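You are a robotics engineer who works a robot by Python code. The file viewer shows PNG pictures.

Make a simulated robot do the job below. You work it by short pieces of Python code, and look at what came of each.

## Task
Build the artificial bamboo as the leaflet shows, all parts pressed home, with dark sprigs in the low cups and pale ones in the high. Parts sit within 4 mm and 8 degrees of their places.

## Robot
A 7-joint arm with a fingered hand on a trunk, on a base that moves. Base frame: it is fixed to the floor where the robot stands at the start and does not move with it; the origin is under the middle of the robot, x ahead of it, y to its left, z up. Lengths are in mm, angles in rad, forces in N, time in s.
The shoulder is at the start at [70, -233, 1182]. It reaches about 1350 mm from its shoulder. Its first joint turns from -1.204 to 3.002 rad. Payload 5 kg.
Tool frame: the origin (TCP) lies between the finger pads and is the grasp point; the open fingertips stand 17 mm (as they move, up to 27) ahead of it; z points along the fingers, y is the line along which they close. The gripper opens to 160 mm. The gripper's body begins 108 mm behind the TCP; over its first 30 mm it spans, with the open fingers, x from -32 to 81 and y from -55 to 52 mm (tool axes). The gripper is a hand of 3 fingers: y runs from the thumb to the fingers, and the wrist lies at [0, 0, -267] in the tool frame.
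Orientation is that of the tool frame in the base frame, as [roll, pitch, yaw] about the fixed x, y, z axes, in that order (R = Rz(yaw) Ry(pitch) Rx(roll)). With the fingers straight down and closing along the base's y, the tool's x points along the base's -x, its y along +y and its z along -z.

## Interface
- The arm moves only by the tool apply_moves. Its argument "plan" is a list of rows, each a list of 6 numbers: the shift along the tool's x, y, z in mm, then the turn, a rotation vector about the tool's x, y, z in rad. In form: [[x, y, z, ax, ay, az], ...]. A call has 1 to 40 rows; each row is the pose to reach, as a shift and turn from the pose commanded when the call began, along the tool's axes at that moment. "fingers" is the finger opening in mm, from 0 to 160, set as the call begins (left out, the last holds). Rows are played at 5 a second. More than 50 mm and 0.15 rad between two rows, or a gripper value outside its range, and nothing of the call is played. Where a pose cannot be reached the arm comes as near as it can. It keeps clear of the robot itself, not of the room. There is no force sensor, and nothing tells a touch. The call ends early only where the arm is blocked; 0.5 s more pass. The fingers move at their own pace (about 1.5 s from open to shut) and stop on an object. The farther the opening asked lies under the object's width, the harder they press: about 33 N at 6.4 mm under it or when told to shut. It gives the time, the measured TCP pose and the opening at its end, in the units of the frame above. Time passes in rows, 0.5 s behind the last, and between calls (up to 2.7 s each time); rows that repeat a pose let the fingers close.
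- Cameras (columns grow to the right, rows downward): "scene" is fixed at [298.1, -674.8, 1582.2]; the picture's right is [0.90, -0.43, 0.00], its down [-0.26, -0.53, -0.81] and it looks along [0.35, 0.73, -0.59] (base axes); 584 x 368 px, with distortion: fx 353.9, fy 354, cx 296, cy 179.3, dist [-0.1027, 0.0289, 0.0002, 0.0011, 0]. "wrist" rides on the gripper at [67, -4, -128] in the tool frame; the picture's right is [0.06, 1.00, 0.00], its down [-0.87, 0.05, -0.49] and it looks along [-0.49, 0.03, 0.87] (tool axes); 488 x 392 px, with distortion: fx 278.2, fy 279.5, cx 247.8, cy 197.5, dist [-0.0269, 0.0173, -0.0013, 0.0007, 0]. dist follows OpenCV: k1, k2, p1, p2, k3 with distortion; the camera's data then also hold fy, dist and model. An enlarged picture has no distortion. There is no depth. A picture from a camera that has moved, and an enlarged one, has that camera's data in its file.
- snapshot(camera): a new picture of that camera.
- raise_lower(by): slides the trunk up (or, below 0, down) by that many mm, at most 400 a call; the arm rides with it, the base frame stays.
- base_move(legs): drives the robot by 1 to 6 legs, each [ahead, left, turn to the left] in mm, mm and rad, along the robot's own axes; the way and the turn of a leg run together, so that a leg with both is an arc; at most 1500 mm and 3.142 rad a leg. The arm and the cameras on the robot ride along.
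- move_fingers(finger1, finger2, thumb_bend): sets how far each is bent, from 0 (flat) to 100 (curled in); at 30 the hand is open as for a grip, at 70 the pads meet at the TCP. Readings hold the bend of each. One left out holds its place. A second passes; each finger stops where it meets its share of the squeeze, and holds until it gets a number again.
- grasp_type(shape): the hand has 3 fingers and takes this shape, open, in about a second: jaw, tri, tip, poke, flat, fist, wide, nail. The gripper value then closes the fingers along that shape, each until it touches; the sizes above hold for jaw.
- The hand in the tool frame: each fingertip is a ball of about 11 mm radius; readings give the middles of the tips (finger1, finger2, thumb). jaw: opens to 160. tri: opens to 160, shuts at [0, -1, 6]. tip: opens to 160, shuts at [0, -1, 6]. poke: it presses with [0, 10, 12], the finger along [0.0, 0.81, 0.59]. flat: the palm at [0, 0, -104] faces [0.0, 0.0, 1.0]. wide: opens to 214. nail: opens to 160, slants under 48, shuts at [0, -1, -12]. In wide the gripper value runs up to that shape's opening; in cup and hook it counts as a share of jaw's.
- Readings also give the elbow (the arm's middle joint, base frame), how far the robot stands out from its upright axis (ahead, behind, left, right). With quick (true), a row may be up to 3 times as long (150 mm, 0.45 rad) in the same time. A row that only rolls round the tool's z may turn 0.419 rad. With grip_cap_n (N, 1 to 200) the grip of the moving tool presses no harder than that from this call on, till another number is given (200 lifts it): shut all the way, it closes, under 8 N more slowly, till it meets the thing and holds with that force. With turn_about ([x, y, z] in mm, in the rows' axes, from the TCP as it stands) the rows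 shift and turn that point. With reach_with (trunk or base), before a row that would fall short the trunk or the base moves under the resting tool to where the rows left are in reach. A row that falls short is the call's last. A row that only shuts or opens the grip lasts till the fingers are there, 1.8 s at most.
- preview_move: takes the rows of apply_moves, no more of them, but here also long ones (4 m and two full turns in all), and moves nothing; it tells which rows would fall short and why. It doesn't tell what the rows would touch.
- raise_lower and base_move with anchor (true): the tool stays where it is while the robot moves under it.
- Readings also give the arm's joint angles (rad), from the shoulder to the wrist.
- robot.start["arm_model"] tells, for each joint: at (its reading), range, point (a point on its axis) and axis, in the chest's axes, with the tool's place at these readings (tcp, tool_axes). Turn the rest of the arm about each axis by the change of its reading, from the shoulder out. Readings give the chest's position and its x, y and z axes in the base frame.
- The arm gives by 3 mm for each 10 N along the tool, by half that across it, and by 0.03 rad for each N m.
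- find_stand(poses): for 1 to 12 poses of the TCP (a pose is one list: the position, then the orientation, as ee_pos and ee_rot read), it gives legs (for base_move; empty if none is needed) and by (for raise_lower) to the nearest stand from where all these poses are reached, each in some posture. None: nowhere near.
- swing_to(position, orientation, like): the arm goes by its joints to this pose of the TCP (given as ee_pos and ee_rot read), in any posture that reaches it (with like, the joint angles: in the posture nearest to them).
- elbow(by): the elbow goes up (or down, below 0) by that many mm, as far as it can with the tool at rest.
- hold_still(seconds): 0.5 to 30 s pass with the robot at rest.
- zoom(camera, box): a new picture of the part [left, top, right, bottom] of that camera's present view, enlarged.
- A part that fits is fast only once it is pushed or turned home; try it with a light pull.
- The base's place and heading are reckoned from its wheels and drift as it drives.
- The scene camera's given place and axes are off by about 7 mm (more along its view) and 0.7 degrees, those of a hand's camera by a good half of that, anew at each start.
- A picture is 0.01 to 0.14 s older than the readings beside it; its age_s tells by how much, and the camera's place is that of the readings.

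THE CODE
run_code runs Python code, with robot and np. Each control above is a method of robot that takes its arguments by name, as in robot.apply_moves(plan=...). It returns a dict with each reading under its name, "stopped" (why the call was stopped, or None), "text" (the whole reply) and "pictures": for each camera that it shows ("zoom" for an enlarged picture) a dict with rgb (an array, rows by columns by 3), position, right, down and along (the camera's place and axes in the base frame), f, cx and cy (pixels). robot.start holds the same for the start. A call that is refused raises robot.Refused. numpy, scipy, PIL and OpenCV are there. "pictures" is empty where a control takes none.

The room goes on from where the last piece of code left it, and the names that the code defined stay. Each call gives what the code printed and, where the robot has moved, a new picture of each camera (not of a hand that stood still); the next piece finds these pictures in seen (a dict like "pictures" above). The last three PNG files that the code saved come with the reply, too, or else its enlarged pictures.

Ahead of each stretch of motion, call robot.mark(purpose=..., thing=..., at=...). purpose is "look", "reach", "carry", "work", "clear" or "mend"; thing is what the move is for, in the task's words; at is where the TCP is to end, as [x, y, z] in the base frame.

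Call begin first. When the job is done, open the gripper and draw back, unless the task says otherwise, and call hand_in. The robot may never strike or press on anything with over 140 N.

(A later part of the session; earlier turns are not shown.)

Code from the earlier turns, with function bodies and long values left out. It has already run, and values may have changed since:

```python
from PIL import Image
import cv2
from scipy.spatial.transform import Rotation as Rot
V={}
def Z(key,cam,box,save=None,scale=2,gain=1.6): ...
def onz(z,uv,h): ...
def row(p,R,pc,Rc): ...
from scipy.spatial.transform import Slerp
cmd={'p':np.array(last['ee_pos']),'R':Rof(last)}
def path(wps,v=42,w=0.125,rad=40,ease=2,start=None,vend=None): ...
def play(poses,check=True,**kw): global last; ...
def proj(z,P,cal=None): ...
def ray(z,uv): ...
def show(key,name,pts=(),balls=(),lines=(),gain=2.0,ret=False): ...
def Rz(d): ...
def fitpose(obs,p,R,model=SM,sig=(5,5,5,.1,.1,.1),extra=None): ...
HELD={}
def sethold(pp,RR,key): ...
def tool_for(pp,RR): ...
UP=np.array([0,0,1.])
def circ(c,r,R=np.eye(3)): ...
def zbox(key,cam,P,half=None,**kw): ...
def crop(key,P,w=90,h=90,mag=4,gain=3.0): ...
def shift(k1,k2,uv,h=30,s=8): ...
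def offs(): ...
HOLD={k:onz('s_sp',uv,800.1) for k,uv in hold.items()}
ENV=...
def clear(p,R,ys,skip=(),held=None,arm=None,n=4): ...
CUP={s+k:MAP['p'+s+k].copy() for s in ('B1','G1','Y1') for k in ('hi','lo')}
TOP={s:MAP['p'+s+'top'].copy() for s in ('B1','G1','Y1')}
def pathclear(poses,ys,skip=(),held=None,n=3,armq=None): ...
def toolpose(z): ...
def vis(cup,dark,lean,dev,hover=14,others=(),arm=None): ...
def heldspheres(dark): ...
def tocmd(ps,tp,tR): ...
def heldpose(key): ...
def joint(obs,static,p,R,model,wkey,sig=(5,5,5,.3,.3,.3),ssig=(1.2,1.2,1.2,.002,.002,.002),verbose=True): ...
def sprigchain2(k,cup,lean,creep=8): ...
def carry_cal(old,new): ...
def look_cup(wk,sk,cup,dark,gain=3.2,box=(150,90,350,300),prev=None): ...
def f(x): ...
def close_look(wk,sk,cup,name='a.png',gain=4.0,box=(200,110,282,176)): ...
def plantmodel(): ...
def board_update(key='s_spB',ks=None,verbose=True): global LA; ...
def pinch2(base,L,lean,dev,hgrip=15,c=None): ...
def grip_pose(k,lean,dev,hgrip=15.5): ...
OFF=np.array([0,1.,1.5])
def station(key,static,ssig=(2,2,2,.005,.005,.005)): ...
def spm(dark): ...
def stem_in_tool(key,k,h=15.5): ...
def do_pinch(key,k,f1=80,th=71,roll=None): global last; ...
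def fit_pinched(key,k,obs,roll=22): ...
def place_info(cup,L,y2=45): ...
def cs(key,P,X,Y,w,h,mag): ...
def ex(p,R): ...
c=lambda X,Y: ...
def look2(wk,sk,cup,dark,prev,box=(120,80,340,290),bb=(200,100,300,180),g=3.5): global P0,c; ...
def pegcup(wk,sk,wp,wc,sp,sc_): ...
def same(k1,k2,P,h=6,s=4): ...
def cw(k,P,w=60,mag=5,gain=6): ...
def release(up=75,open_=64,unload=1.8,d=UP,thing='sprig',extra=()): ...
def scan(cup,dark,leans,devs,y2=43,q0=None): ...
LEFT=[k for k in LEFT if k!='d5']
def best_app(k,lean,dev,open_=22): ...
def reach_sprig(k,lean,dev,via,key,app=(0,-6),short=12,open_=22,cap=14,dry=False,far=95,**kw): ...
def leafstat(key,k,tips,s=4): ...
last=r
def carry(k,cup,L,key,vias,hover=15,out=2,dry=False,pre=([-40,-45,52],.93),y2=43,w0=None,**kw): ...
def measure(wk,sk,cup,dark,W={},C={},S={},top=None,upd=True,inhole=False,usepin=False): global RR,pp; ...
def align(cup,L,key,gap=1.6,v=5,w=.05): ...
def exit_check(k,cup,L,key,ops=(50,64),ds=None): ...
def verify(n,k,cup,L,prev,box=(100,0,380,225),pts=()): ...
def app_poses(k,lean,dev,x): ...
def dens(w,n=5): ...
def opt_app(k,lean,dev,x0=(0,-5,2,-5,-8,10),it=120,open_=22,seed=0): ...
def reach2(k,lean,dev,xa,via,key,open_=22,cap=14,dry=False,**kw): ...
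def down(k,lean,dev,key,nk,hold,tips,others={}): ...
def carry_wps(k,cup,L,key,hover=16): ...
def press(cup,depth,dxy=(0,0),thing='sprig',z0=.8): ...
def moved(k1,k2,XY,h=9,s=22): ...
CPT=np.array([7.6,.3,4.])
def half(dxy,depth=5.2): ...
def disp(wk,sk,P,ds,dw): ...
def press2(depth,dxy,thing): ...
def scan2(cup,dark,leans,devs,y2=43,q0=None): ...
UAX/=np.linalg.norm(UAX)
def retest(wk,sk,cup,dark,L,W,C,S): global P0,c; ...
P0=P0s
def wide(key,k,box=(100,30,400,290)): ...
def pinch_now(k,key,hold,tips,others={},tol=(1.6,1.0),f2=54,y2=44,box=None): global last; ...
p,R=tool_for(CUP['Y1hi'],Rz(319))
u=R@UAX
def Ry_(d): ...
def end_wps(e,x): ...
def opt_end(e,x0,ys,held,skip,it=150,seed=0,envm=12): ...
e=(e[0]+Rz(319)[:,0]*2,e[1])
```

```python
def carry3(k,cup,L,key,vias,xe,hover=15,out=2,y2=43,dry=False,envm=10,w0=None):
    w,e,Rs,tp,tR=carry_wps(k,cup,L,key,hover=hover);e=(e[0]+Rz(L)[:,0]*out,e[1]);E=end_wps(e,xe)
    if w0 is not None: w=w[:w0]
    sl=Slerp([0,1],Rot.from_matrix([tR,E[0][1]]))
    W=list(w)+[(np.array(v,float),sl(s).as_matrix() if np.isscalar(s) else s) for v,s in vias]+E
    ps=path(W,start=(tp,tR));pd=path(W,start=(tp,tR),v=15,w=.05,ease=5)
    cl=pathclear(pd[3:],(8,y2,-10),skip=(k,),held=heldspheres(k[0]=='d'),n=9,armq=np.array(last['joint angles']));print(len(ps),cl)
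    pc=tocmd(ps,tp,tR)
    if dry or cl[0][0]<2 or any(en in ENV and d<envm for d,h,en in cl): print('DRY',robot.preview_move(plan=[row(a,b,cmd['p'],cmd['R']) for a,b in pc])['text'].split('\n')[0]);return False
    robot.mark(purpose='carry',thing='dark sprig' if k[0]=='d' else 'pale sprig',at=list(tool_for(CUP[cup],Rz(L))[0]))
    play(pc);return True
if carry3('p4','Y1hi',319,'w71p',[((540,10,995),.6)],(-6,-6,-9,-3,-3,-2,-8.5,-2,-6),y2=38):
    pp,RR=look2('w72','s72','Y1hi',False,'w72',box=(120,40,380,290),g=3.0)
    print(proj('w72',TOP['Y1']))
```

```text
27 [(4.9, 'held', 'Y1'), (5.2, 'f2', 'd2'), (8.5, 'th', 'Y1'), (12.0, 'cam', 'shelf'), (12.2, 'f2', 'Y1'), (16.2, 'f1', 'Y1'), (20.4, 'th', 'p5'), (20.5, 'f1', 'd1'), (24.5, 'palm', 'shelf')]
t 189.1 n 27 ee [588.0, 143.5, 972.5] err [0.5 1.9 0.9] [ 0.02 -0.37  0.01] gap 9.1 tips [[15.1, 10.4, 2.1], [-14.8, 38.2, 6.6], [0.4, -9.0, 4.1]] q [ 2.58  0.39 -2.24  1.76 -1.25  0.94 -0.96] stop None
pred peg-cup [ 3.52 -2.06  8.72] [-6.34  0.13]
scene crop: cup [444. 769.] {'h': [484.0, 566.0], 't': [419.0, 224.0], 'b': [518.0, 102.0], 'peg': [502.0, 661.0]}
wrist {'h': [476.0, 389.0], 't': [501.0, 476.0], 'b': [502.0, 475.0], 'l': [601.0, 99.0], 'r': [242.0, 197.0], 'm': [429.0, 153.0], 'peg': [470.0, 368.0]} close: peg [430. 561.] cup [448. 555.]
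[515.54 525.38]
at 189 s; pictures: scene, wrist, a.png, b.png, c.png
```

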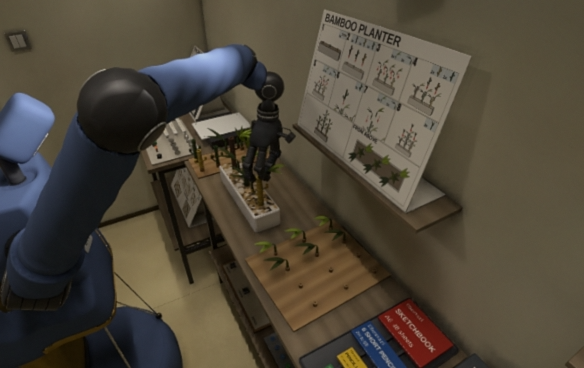

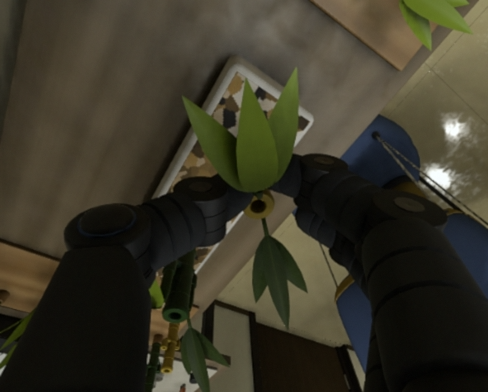

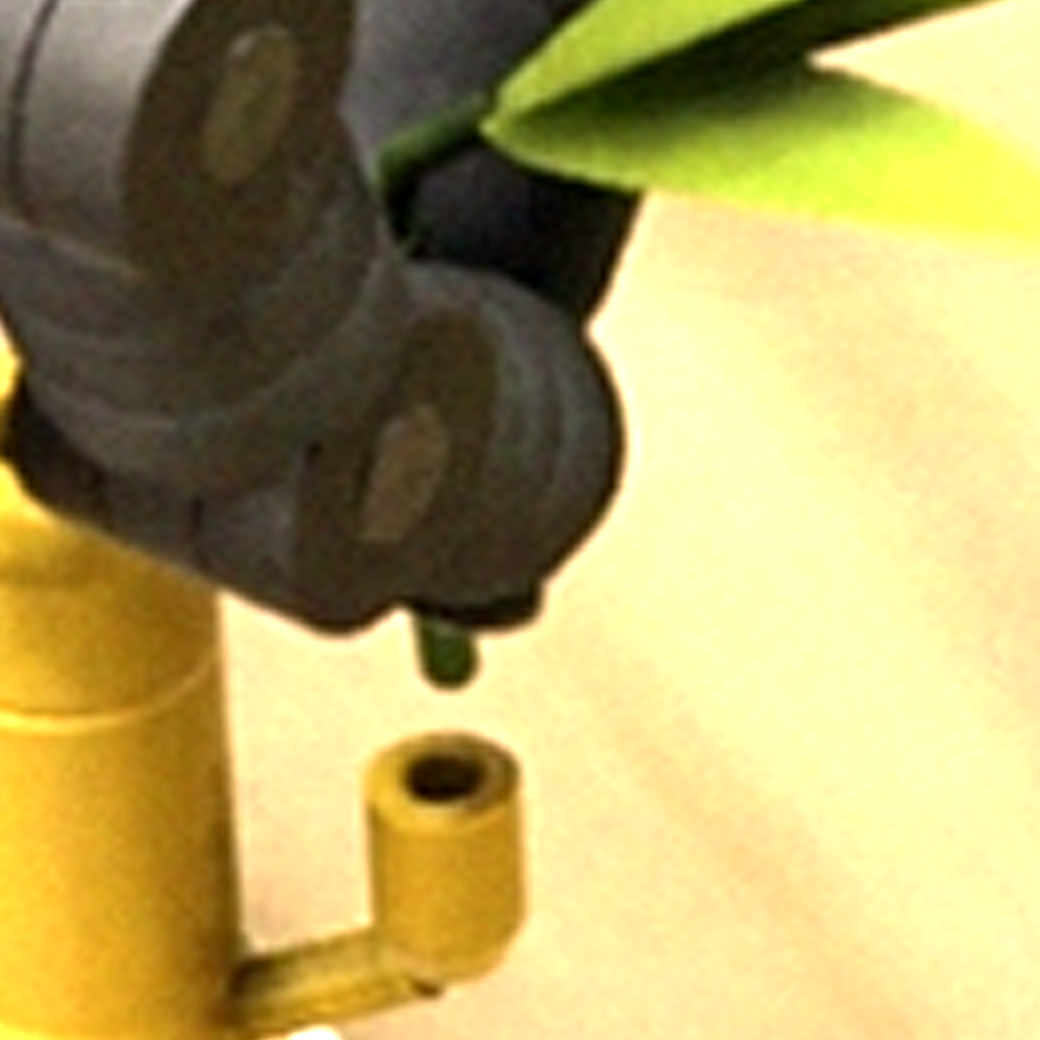

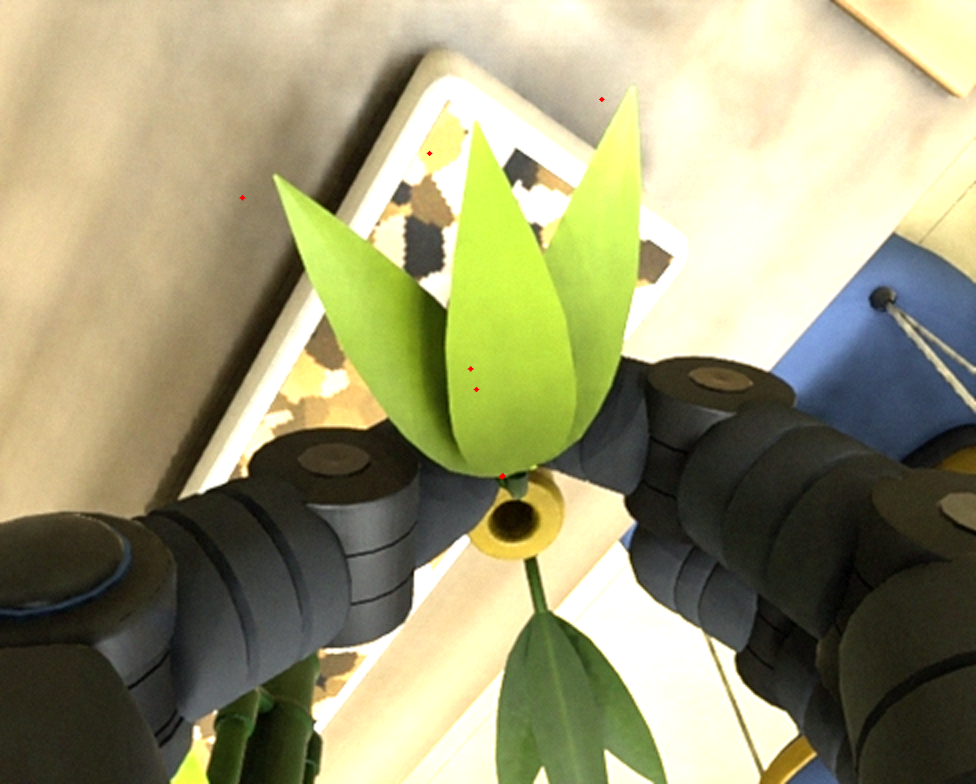

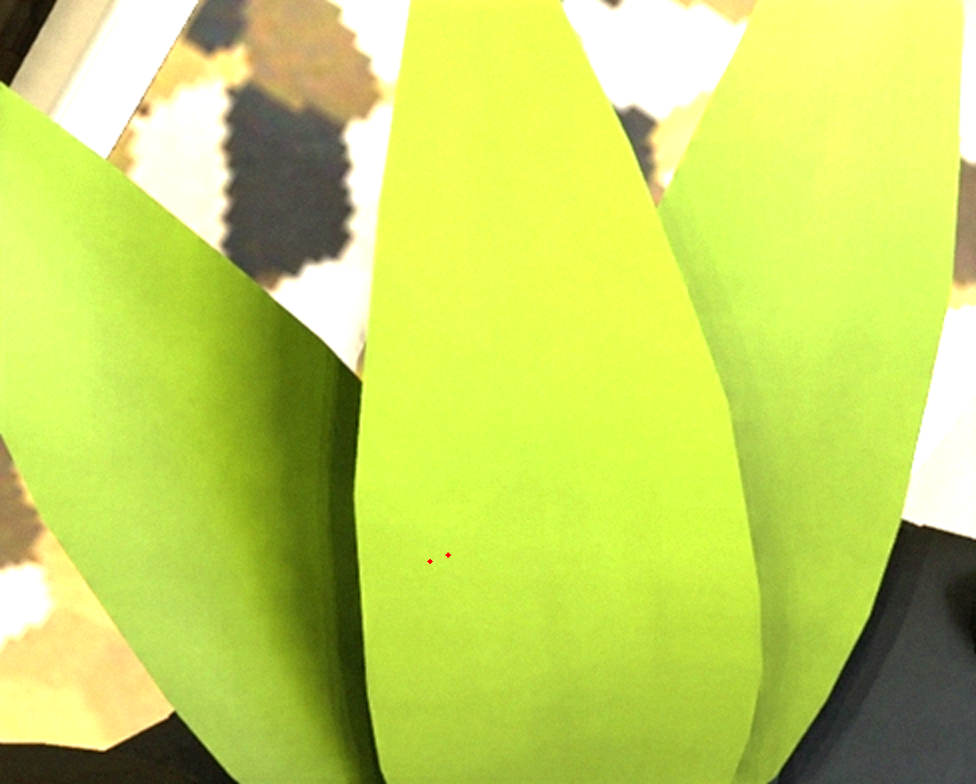

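```python
import io,contextlib
Hs=dict(HELD);P0s=P0.copy();pins=[]
def refit(wk,sk,cup,dark,L,W,C,S):
    global P0,c
    sethold(CUP[cup]+UP*9,Rz(L),wk);P0=CUP[cup]+UP*20+Rz(L)[:,0]*6;c=lambda X,Y:cs(sk,P0,X,Y,130,130,8)
    with contextlib.redirect_stdout(io.StringIO()): measure(wk,sk,cup,dark,W=W,C=C,S=S,upd=False)
    s=HELD['R'][:,2];g=HELD['p']+s*((CPT-HELD['p'])@s);print(wk,g,s);pins.append(g)
refit('w66','s66','G1hi',False,318,dict(l=(748,165),r=(307,304),m=(628,397)),dict(peg=(402,469),cup=(398,430)),dict(peg=(439,730),cup=(458,754)))
refit('w60','s60','B1hi',False,318,dict(l=(797,176),r=(359,316),m=(709,405)),dict(peg=(388,471),cup=(381,480)),dict(peg=(475,755),cup=(470,749)))
refit('w54','s54','Y1lo',True,139,dict(l=(843,48),r=(329,204),m=(762,265),top=(562,573)),dict(peg=(381,494),cup=(372,485)),dict(cup=(632,783),t=(586,340),b=(448,160)))
HELD.update(Hs);P0=P0s;c=lambda X,Y:cs('s72',P0,X,Y,130,130,8)
print(TOP['Y1'],CUP['Y1lo'],CUP['Y1hi'],TOP['G1'],CUP['G1hi'],CUP['G1lo'],TOP['B1'],CUP['B1hi'])
o,d=ray('s72',c(444,776));print(o+d*((CUP['Y1hi']-o)@d))
Z('w72f','wrist',[100,150,340,343]);show('w72f','a.png',pts=[TOP['Y1'],TOP['G1']]+[CUP['Y1lo']-UP*.8+Rz(139.2)@spm(True)[n] for n in 'lrm'],gain=3)
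```

```text
w66 [6.92 2.28 4.98] [-0.38  0.3  -0.87]
w60 [6.14 2.69 5.64] [-0.39  0.35 -0.85]
w54 [5.5  2.67 5.71] [-0.32  0.35 -0.88]
[570.87 153.25 959.81] [552.47 169.55 912.36] [589.65 138.29 937.33] [564.71 268.85 965.62] [582.74 252.55 942.92] [547.3 285.  918.8] [558.46 384.5  979.38] [576.45 367.96 956.71]
[589.54 138.05 936.97]
at 189 s; pictures: a.png
```

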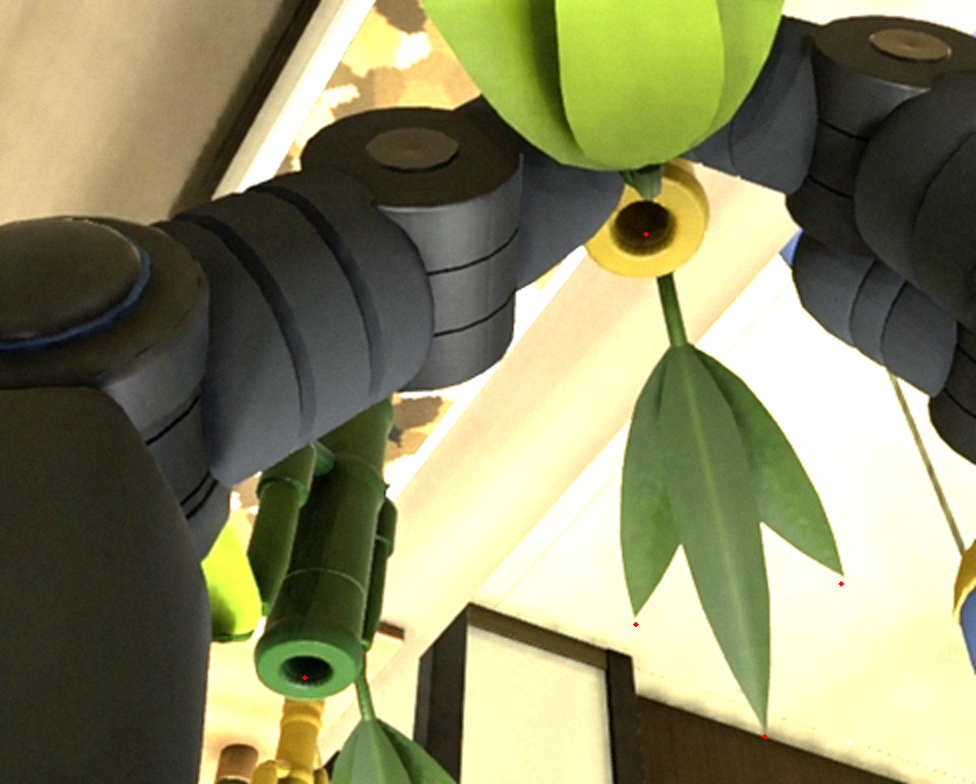

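```python
TOP['Y1']=np.array([571.0,153.8,959.4]);CUP['Y1hi']=np.array([589.54,138.05,936.97]);PIN=np.array([6.2,2.5,5.4])
def blind(wk,sk,cup,dark,stat,W,S,spin=.8):
    global pp,RR
    station(wk,stat,ssig=(1.5,1.5,1.5,.002,.002,.002))
    obs=[(wk,n,W[n],3) for n in W]+[(sk,n,c(*S[n]),{'peg':.7,'t':1,'b':3}.get(n,4)) for n in S]
    tp,tR=toolpose(wk);pin=tp+tR@PIN;ax=tR@UAX
    def ex(p,R):
        d=pin-p;d=d-R[:,2]*(d@R[:,2]);return np.array([d@ax,d@np.cross(ax,R[:,2])])/spin
    p0,R0=heldpose(wk)
    a=fitpose(obs,p0,R0,spm(dark),sig=(5,5,5,.3,.3,.4));print('  no pin: peg-cup',a[0]+a[1]@[0,0,-7.6]-CUP[cup])
    pp,RR=fitpose(obs,p0,R0,spm(dark),sig=(5,5,5,.3,.3,.4),extra=ex);sethold(pp,RR,wk)
    print('peg-cup',pp+RR@[0,0,-7.6]-CUP[cup],'base-cup',pp-CUP[cup],'grip h',round((pin-pp)@RR[:,2],1))
d4t=lambda n:CUP['Y1lo']-UP*.8+Rz(139.2)@spm(True)[n]
blind('w72','s72','Y1hi',False,[('w72f',TOP['Y1'],(643,227),1.5),('w72f',TOP['G1'],(306,670),3),('w72f',d4t('l'),(843,576),5),('w72f',d4t('r'),(635,617),5)],dict(l=(634,85),r=(273,174),m=(475,121)),dict(peg=(450,674),b=(490,110)))
place_info('Y1hi',319,y2=38)
```

```text
cam [ 2.69 -2.23  6.  ] [-0.08  0.05  0.05] [-0.8, 2.1, 2.7, -3.2, -41.6, 6.6, 39.8, -9.6]
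fit [587.93 131.84 957.14] tilt [-2.47 -0.83] yaw -40.4 sd [0.29 0.67 0.56] [0.48 0.36 0.58] res [-0.7  0.7  6.2  1.9 -2.8 -1.1  0.9 -0.6  2.5 -0.2]
  no pin: peg-cup [-1.28 -6.1  12.57]
fit [588.48 133.02 956.22] tilt [-2.54 -1.14] yaw -41.3 sd [0.25 0.54 0.48] [0.46 0.37 0.53] res [-1.7  1.9  6.2  1.  -2.6 -1.3  1.5 -0.9  2.6  0.1 -2.5 -3.3]
peg-cup [-0.73 -4.87 11.66] base-cup [-1.06 -5.03 19.25] grip h 16.9
Y1hi (7, 1) [ 2.55  0.35 -2.28  1.72 -1.26  0.97 -1.01] 0.0 [(4.8, 'f2', 'Y1'), (9.8, 'th', 'Y1'), (10.4, 'f1', 'Y1'), (16.4, 'th', 'p5'), (16.8, 'cam', 'shelf')]
at 189 s; pictures: none, as the robot has not moved
```

```python
blind('w72','s72','Y1hi',False,[('w72f',TOP['Y1'],(643,227),1.5),('w72f',TOP['G1'],(306,670),3),('w72f',d4t('r'),(843,576),5),('w72f',d4t('l'),(635,617),5)],dict(l=(634,85),r=(273,174),m=(475,121)),dict(peg=(450,674),b=(490,110)))
place_info('Y1hi',319,y2=38)
```

```text
cam [-0.25  0.6   0.88] [ 0.02  0.01 -0.01] [0.1, -0.0, -0.1, 0.1, -0.4, 0.2, 0.2, 0.1]
fit [588.87 135.43 954.29] tilt [-4.57 -0.84] yaw -41.9 sd [0.28 0.63 0.53] [0.46 0.35 0.54] res [ 0.2  0.2  1.9  0.6 -1.2 -0.4  0.4 -0.3  0.1  0.7]
  no pin: peg-cup [-0.07 -2.51  9.75]
fit [589.09 136.04 953.83] tilt [-4.64 -1.06] yaw -42.2 sd [0.24 0.52 0.46] [0.43 0.35 0.5 ] res [-0.4  0.8  2.   0.3 -1.  -0.5  0.4 -0.5  0.1  0.9 -1.4  0.2]
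peg-cup [ 0.17 -1.87  9.28] base-cup [-0.45 -2.01 16.86] grip h 14.4
Y1hi (10, 0) [ 2.55  0.34 -2.3   1.71 -1.26  1.01 -1.04] 0.0 [(6.7, 'th', 'Y1'), (7.1, 'f2', 'Y1'), (7.6, 'f1', 'Y1'), (15.1, 'th', 'p5'), (18.6, 'palm', 'shelf')]
at 189 s; pictures: none, as the robot has not moved
```

```python
align('Y1hi',319,'w72',gap=1.9)
pp,RR=look2('w73','s73','Y1hi',False,'w72',box=(120,40,380,290),g=3.0)
Z('w73f','wrist',[100,150,340,343]);M=[TOP['Y1'],TOP['G1']]+[d4t(n) for n in 'lrm'];show('w73f','c.png',pts=M,gain=3);print(proj('w73f',np.array(M)).round())
```

```text
move [ 1.91  2.38 -7.42] [-1.11  4.63  1.12]
t 190.2 n 3 ee [589.4, 146.2, 966.4] err [-0.   2.3  2.2] [-0.01 -0.24 -0.11] gap 9.1 tips [[15.1, 10.4, 2.1], [-14.8, 38.2, 6.6], [0.4, -9.0, 4.1]] q [ 2.56  0.34 -2.29  1.7  -1.28  1.02 -1.05] stop None
pred peg-cup [-0.3   0.51  2.14] [-0.06  0.04]
scene crop: cup [443. 762.] {'h': [429.0, 635.0], 't': [408.0, 281.0], 'b': [524.0, 165.0], 'peg': [434.0, 732.0]}
wrist {'h': [492.0, 392.0], 't': [517.0, 474.0], 'b': [520.0, 470.0], 'l': [633.0, 88.0], 'r': [279.0, 175.0], 'm': [472.0, 120.0], 'peg': [486.0, 373.0]} close: peg [478. 574.] cup [474. 549.]
[[661. 242.]
 [302. 701.]
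 [640. 627.]
 [845. 576.]
 [778. 735.]]
at 190 s; pictures: scene, wrist, a.png, b.png, c.png
```

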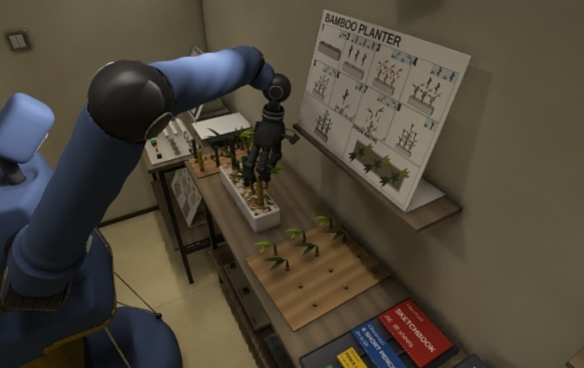

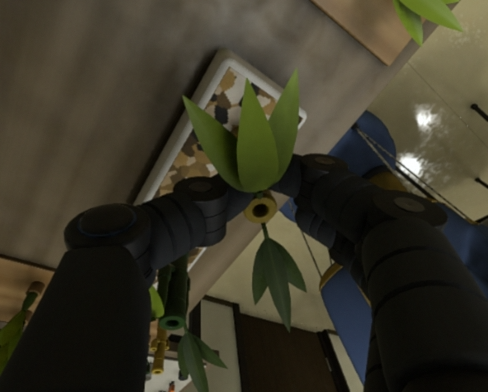

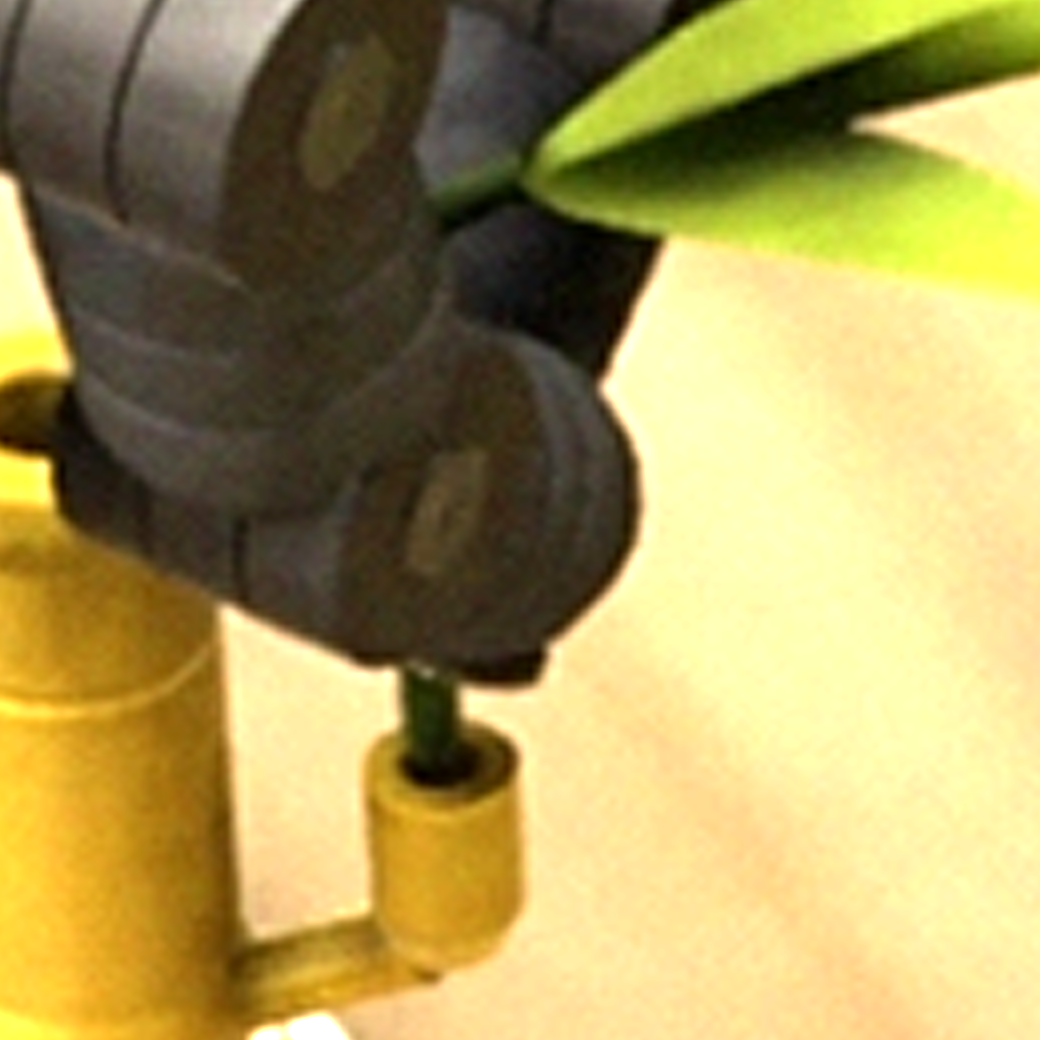

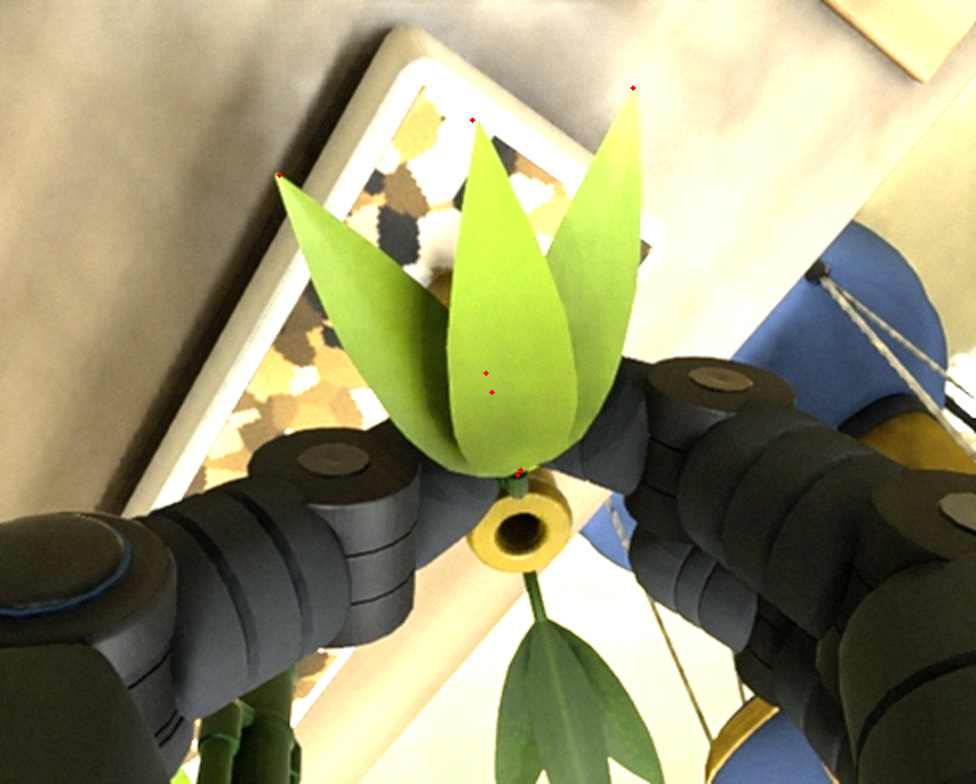

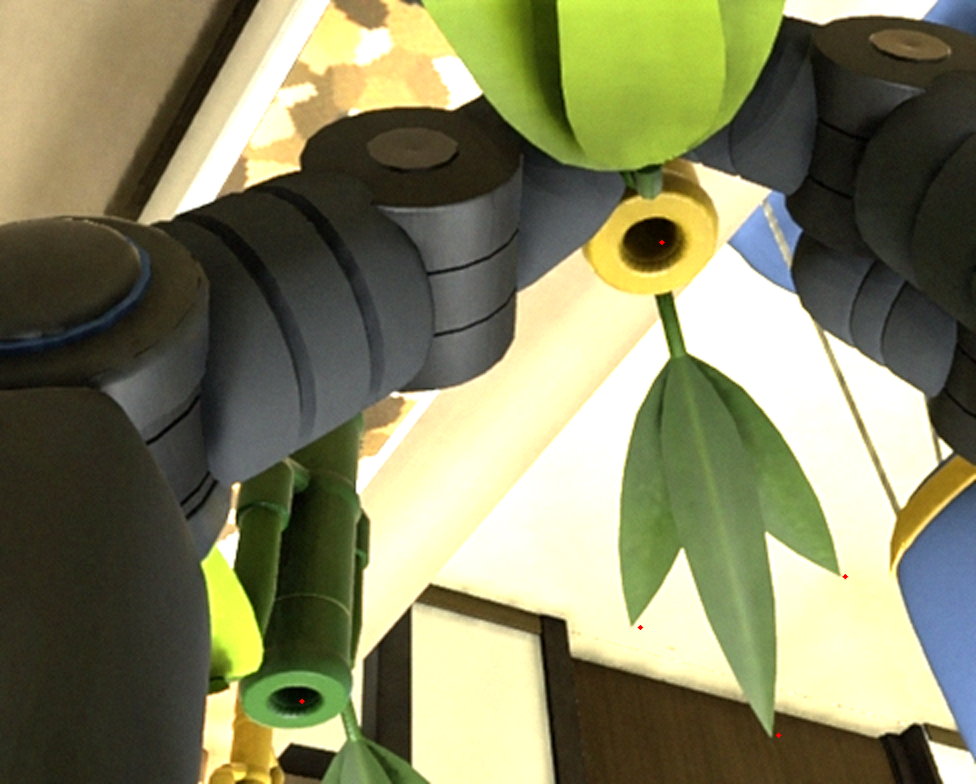

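```python
blind('w73','s73','Y1hi',False,[('w73f',TOP['Y1'],(652,243),1.5),('w73f',TOP['G1'],(296,700),3),('w73f',d4t('r'),(841,577),5),('w73f',d4t('l'),(631,628),5)],dict(l=(636,86),r=(276,172),m=(478,120)),dict(peg=(434,749),b=(527,172)))
```

```text
cam [-1.03 -0.41  1.21] [ 0.02  0.02 -0.01] [0.3, -0.0, -0.3, 0.4, -0.7, -0.1, 0.4, -0.1]
fit [588.59 136.94 946.76] tilt [-0.23  0.48] yaw -41.1 sd [0.28 0.64 0.54] [0.47 0.36 0.55] res [-0.   0.   1.7  0.2 -1.  -0.2  0.4 -0.3 -0.5  0.4]
  no pin: peg-cup [-0.92 -1.17  2.19]
fit [588.78 137.5  946.32] tilt [-0.32  0.26] yaw -41.5 sd [0.24 0.52 0.46] [0.45 0.36 0.5 ] res [-0.6  0.6  1.8 -0.  -0.8 -0.2  0.3 -0.4 -0.6  0.6 -1.2  0.6]
peg-cup [-0.71 -0.58  1.75] base-cup [-0.76 -0.55  9.35] grip h 15.1
at 190 s; pictures: none, as the robot has not moved
```

```python
half((.75,.7),depth=5.2)
pp,RR=look2('w74','s74','Y1hi',False,'w73',box=(120,40,380,290),g=3.0)
Z('w74f','wrist',[100,150,340,343]);show('w74f','c.png',pts=M,gain=3);print(proj('w74f',np.array(M)).round())
cupnow='Y1hi'
for XY in ((445,510),(345,110),(560,180),(450,880)):
    r=moved('s73','s74',XY);print(r and r[0])
print(shift('w73f','w74f',(652,250),16,30),shift('w73','w74',(478,150),20,10))
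```

```text
t 191.3 n 4 ee [589.7, 145.2, 963.9] err [-0.5  0.6  4.9] [-0.06 -0.27 -0.11] gap 9.1 tips [[15.1, 10.4, 2.1], [-14.8, 38.2, 6.6], [0.1, -7.8, 3.3]] q [ 2.56  0.34 -2.29  1.7  -1.28  1.02 -1.05] stop None
pred peg-cup [ 0.54 -0.48  0.15] [-0.26  0.34]
scene crop: cup [443. 762.] {'h': [448.0, 665.0], 't': [425.0, 311.0], 'b': [540.0, 195.0], 'peg': [454.0, 762.0]}
wrist {'h': [490.0, 389.0], 't': [515.0, 472.0], 'b': [518.0, 467.0], 'l': [634.0, 88.0], 'r': [281.0, 172.0], 'm': [476.0, 119.0], 'peg': [484.0, 370.0]} close: peg [472. 565.] cup [474. 574.]
[[662. 253.]
 [301. 711.]
 [640. 636.]
 [845. 585.]
 [779. 745.]]
(array([1.27, 3.16]), 0.9)
(array([0.15, 4.04]), 0.93)
(array([0.49, 4.19]), 0.97)
(array([0.68, 0.33]), 0.83)
(array([12.29, 10.45]), 0.99) (array([9.51, 1.8 ]), 0.6)
at 191 s; pictures: scene, wrist, a.png, b.png, c.png
```

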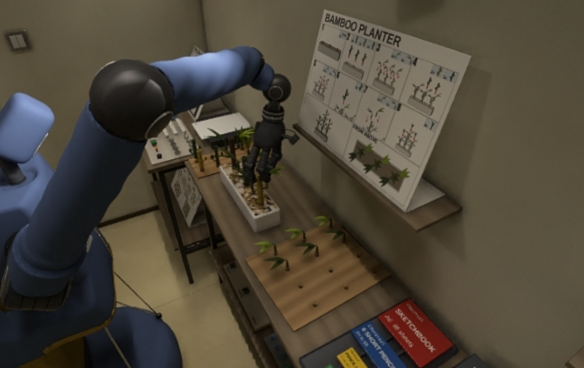

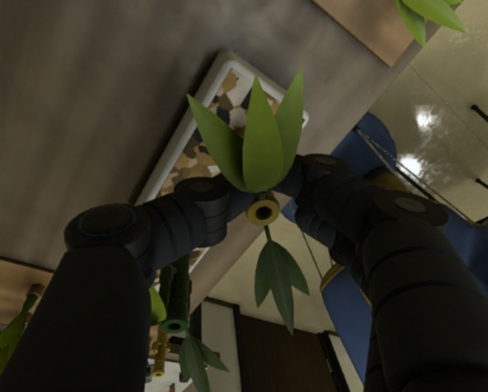

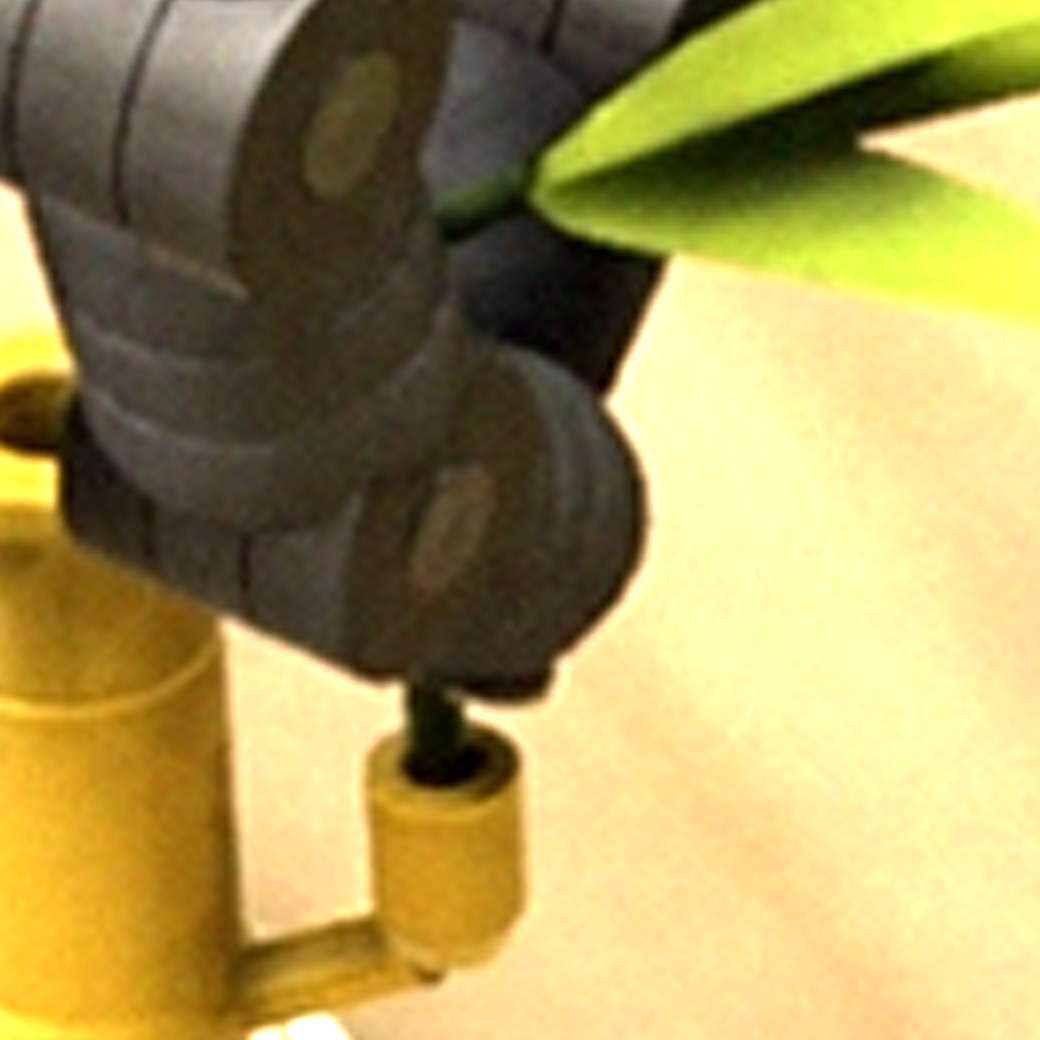

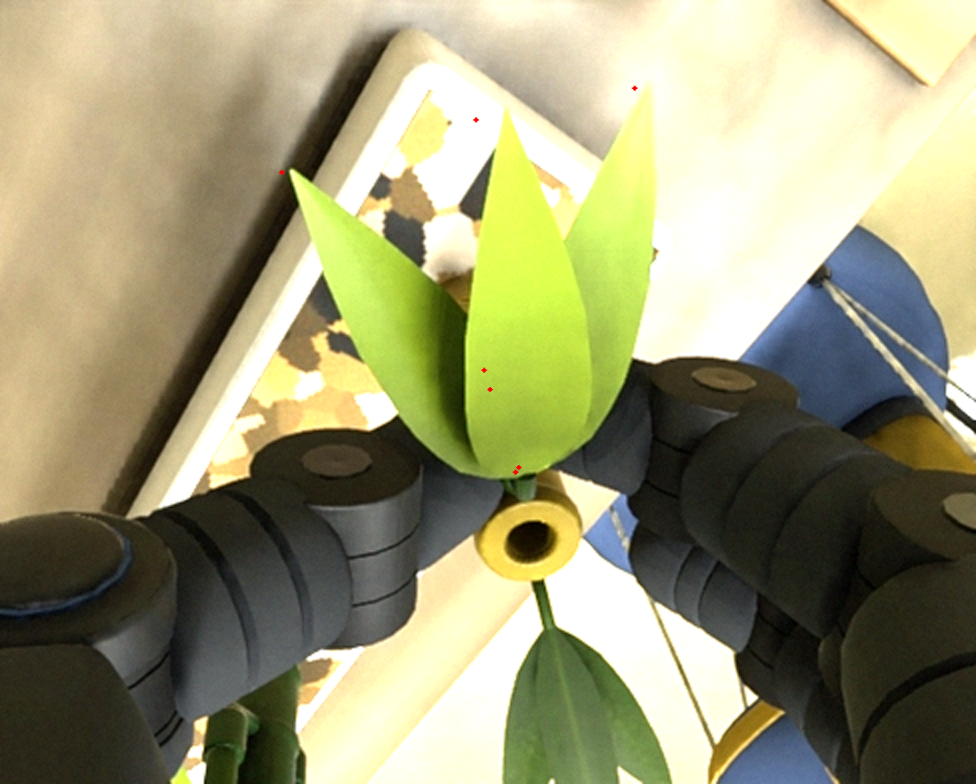

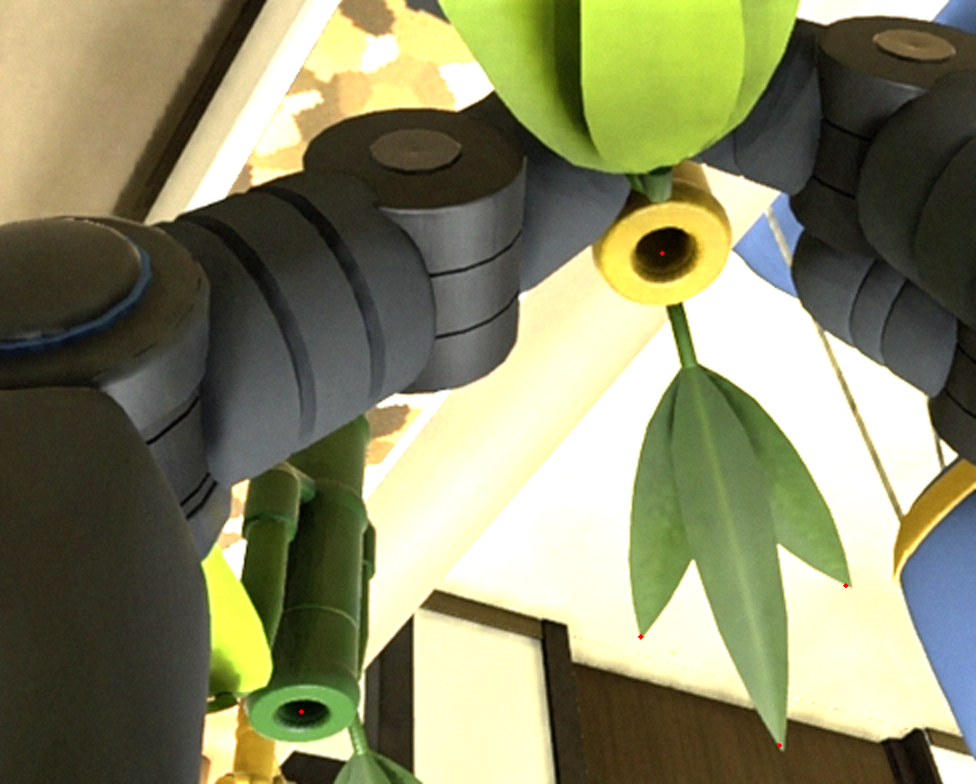

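```python
def stackz(key,P,n=6,half=None):
    ims=[]
    for i in range(n):
        z=zbox(key,'scene',P);ims.append(z['rgb'].astype(np.float32))
    V[key]['rgb']=np.mean(ims,0);return V[key]
stackz('s74x',CUP['Y1hi']+UP*20,n=4)
ims=[]
for k in ('s72','s73','s74x'):
    im=crop(k,CUP['Y1hi']+UP*3,w=30,h=40,mag=13,gain=1).astype(np.float32)
    im=(255*(np.clip(im/90,0,1))**.55).astype(np.uint8).copy()
    for r_,dz in ((4.7,0),(2.7,0),(1.9,-.8)):
        u=(proj(k,np.array(circ(CUP['Y1hi']+UP*dz,r_,np.eye(3))))-proj(k,CUP['Y1hi']+UP*3))*6.5+[195,260]
        if r_>4: cv2.polylines(im,[u.astype(np.int32)],True,(0,255,255),1)
    ims.append(im)
Image.fromarray(np.hstack(ims)).save('a.png')
blind('w74','s74','Y1hi',False,[('w74f',TOP['Y1'],(664,253),1.5),('w74f',TOP['G1'],(303,712),3),('w74f',d4t('r'),(850,587),5),('w74f',d4t('l'),(642,638),5)],dict(l=(651,83),r=(290,168),m=(506,107)),dict(peg=(438,760),b=(530,188)))
```

```text
cam [-0.92 -0.05  0.84] [ 0.01  0.01 -0.01] [0.3, 0.1, -0.2, 0.2, -0.4, -0.2, 0.0, -0.1]
fit [589.09 137.59 945.24] tilt [-0.31 -0.87] yaw -41.4 sd [0.28 0.62 0.53] [0.48 0.37 0.55] res [-0.1 -0.3  2.7  0.  -1.5  0.3  0.4 -0.6  0.   1. ]
  no pin: peg-cup [-0.41 -0.35  0.67]
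fit [589.37 138.28 944.69] tilt [-0.42 -1.13] yaw -41.9 sd [0.24 0.51 0.46] [0.46 0.36 0.5 ] res [-0.8  0.4  2.7 -0.4 -1.3  0.2  0.5 -0.8  0.   1.2 -1.6 -0.4]
peg-cup [-0.11  0.38  0.13] base-cup [-0.17  0.23  7.72] grip h 14.7
at 191 s; pictures: a.png
```

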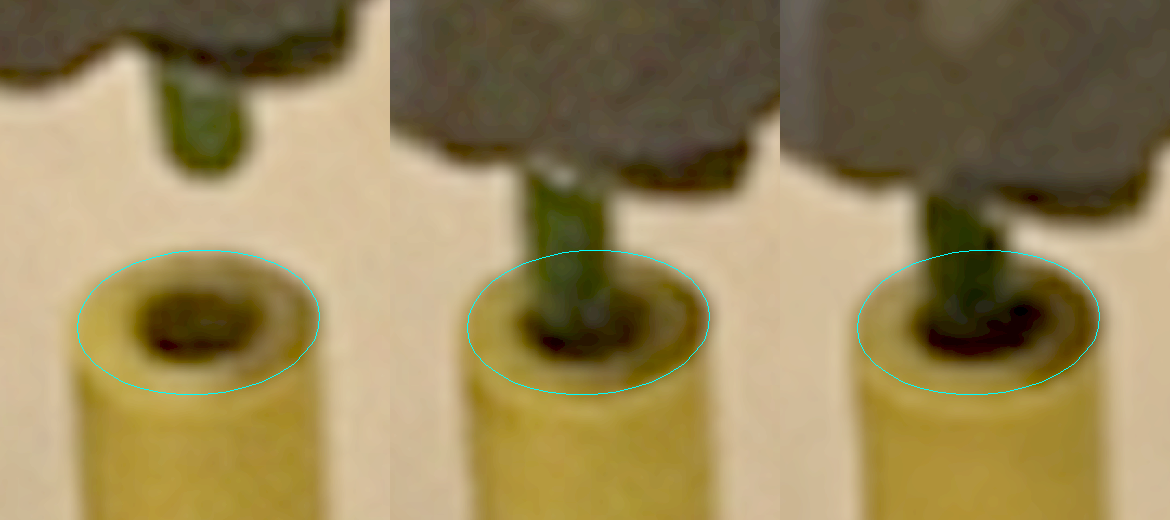

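```python
d=disp('w73f','s73',TOP['Y1'],(.6,3.8),(12.3,10.45))
u=proj('s74x',CUP['Y1hi']+UP*3)+(np.array([963-780,307])-[195,260])/6.5
print(onz('s74x',u,CUP['Y1hi'][2])-CUP['Y1hi'],onz('s74x',u,CUP['Y1hi'][2]-.4)-CUP['Y1hi'])
```

```text
moved [ 0.64  1.33 -2.37] res [ 0.6  0.7 -0.1 -1.9]
[-0.17  1.17  0.  ] [ 0.01  1.68 -0.4 ]
at 191 s; pictures: none, as the robot has not moved
```

```python
robot.mark(purpose='mend',thing='pale sprig',at=list(cmd['p']+OFF+[0,-1.4,0]))
p0=cmd['p'].copy();R0=cmd['R'];d=np.array([.1,-1.4,0])
play([(p0+UP*4.0,R0),(p0+UP*4.0+d,R0),(p0+UP*3.4+d,R0),(p0+UP*1.6+d,R0),(p0+d,R0)])
pp,RR=look2('w75','s75','Y1hi',False,'w73',box=(120,40,380,290),g=3.0)
Z('w75f','wrist',[100,150,340,343])
for XY in ((445,510),(345,110),(560,180),(450,880)):
    r=moved('s73','s75',XY);print(r and r[0])
print(shift('w73f','w75f',(652,250),16,30))
```

```text
t 192.8 n 5 ee [591.0, 145.9, 961.5] err [0.7 2.7 2.5] [-0.06 -0.27 -0.11] gap 8.1 tips [[15.2, 7.0, 0.4], [-14.8, 38.2, 6.6], [0.0, -9.6, 2.0]] q [ 2.56  0.34 -2.29  1.7  -1.28  1.01 -1.05] stop None
pred peg-cup [-0.06 -1.4  -2.42] [-0.49 -1.2 ]
scene crop: cup [444. 761.] {'h': [447.0, 708.0], 't': [428.0, 362.0], 'b': [543.0, 251.0], 'peg': [453.0, 804.0]}
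wrist {'h': [492.0, 393.0], 't': [521.0, 474.0], 'b': [527.0, 467.0], 'l': [649.0, 84.0], 'r': [298.0, 167.0], 'm': [502.0, 108.0], 'peg': [486.0, 375.0]} close: peg [478. 580.] cup [469. 615.]
(array([12.46,  9.53]), 0.86)
(array([ 9.87, 12.35]), 0.87)
(array([12.87,  8.52]), 0.92)
(array([0.09, 0.01]), 0.78)
(array([12.87, 30.54]), 0.99)
at 193 s; pictures: scene, wrist, a.png, b.png, c.png
```

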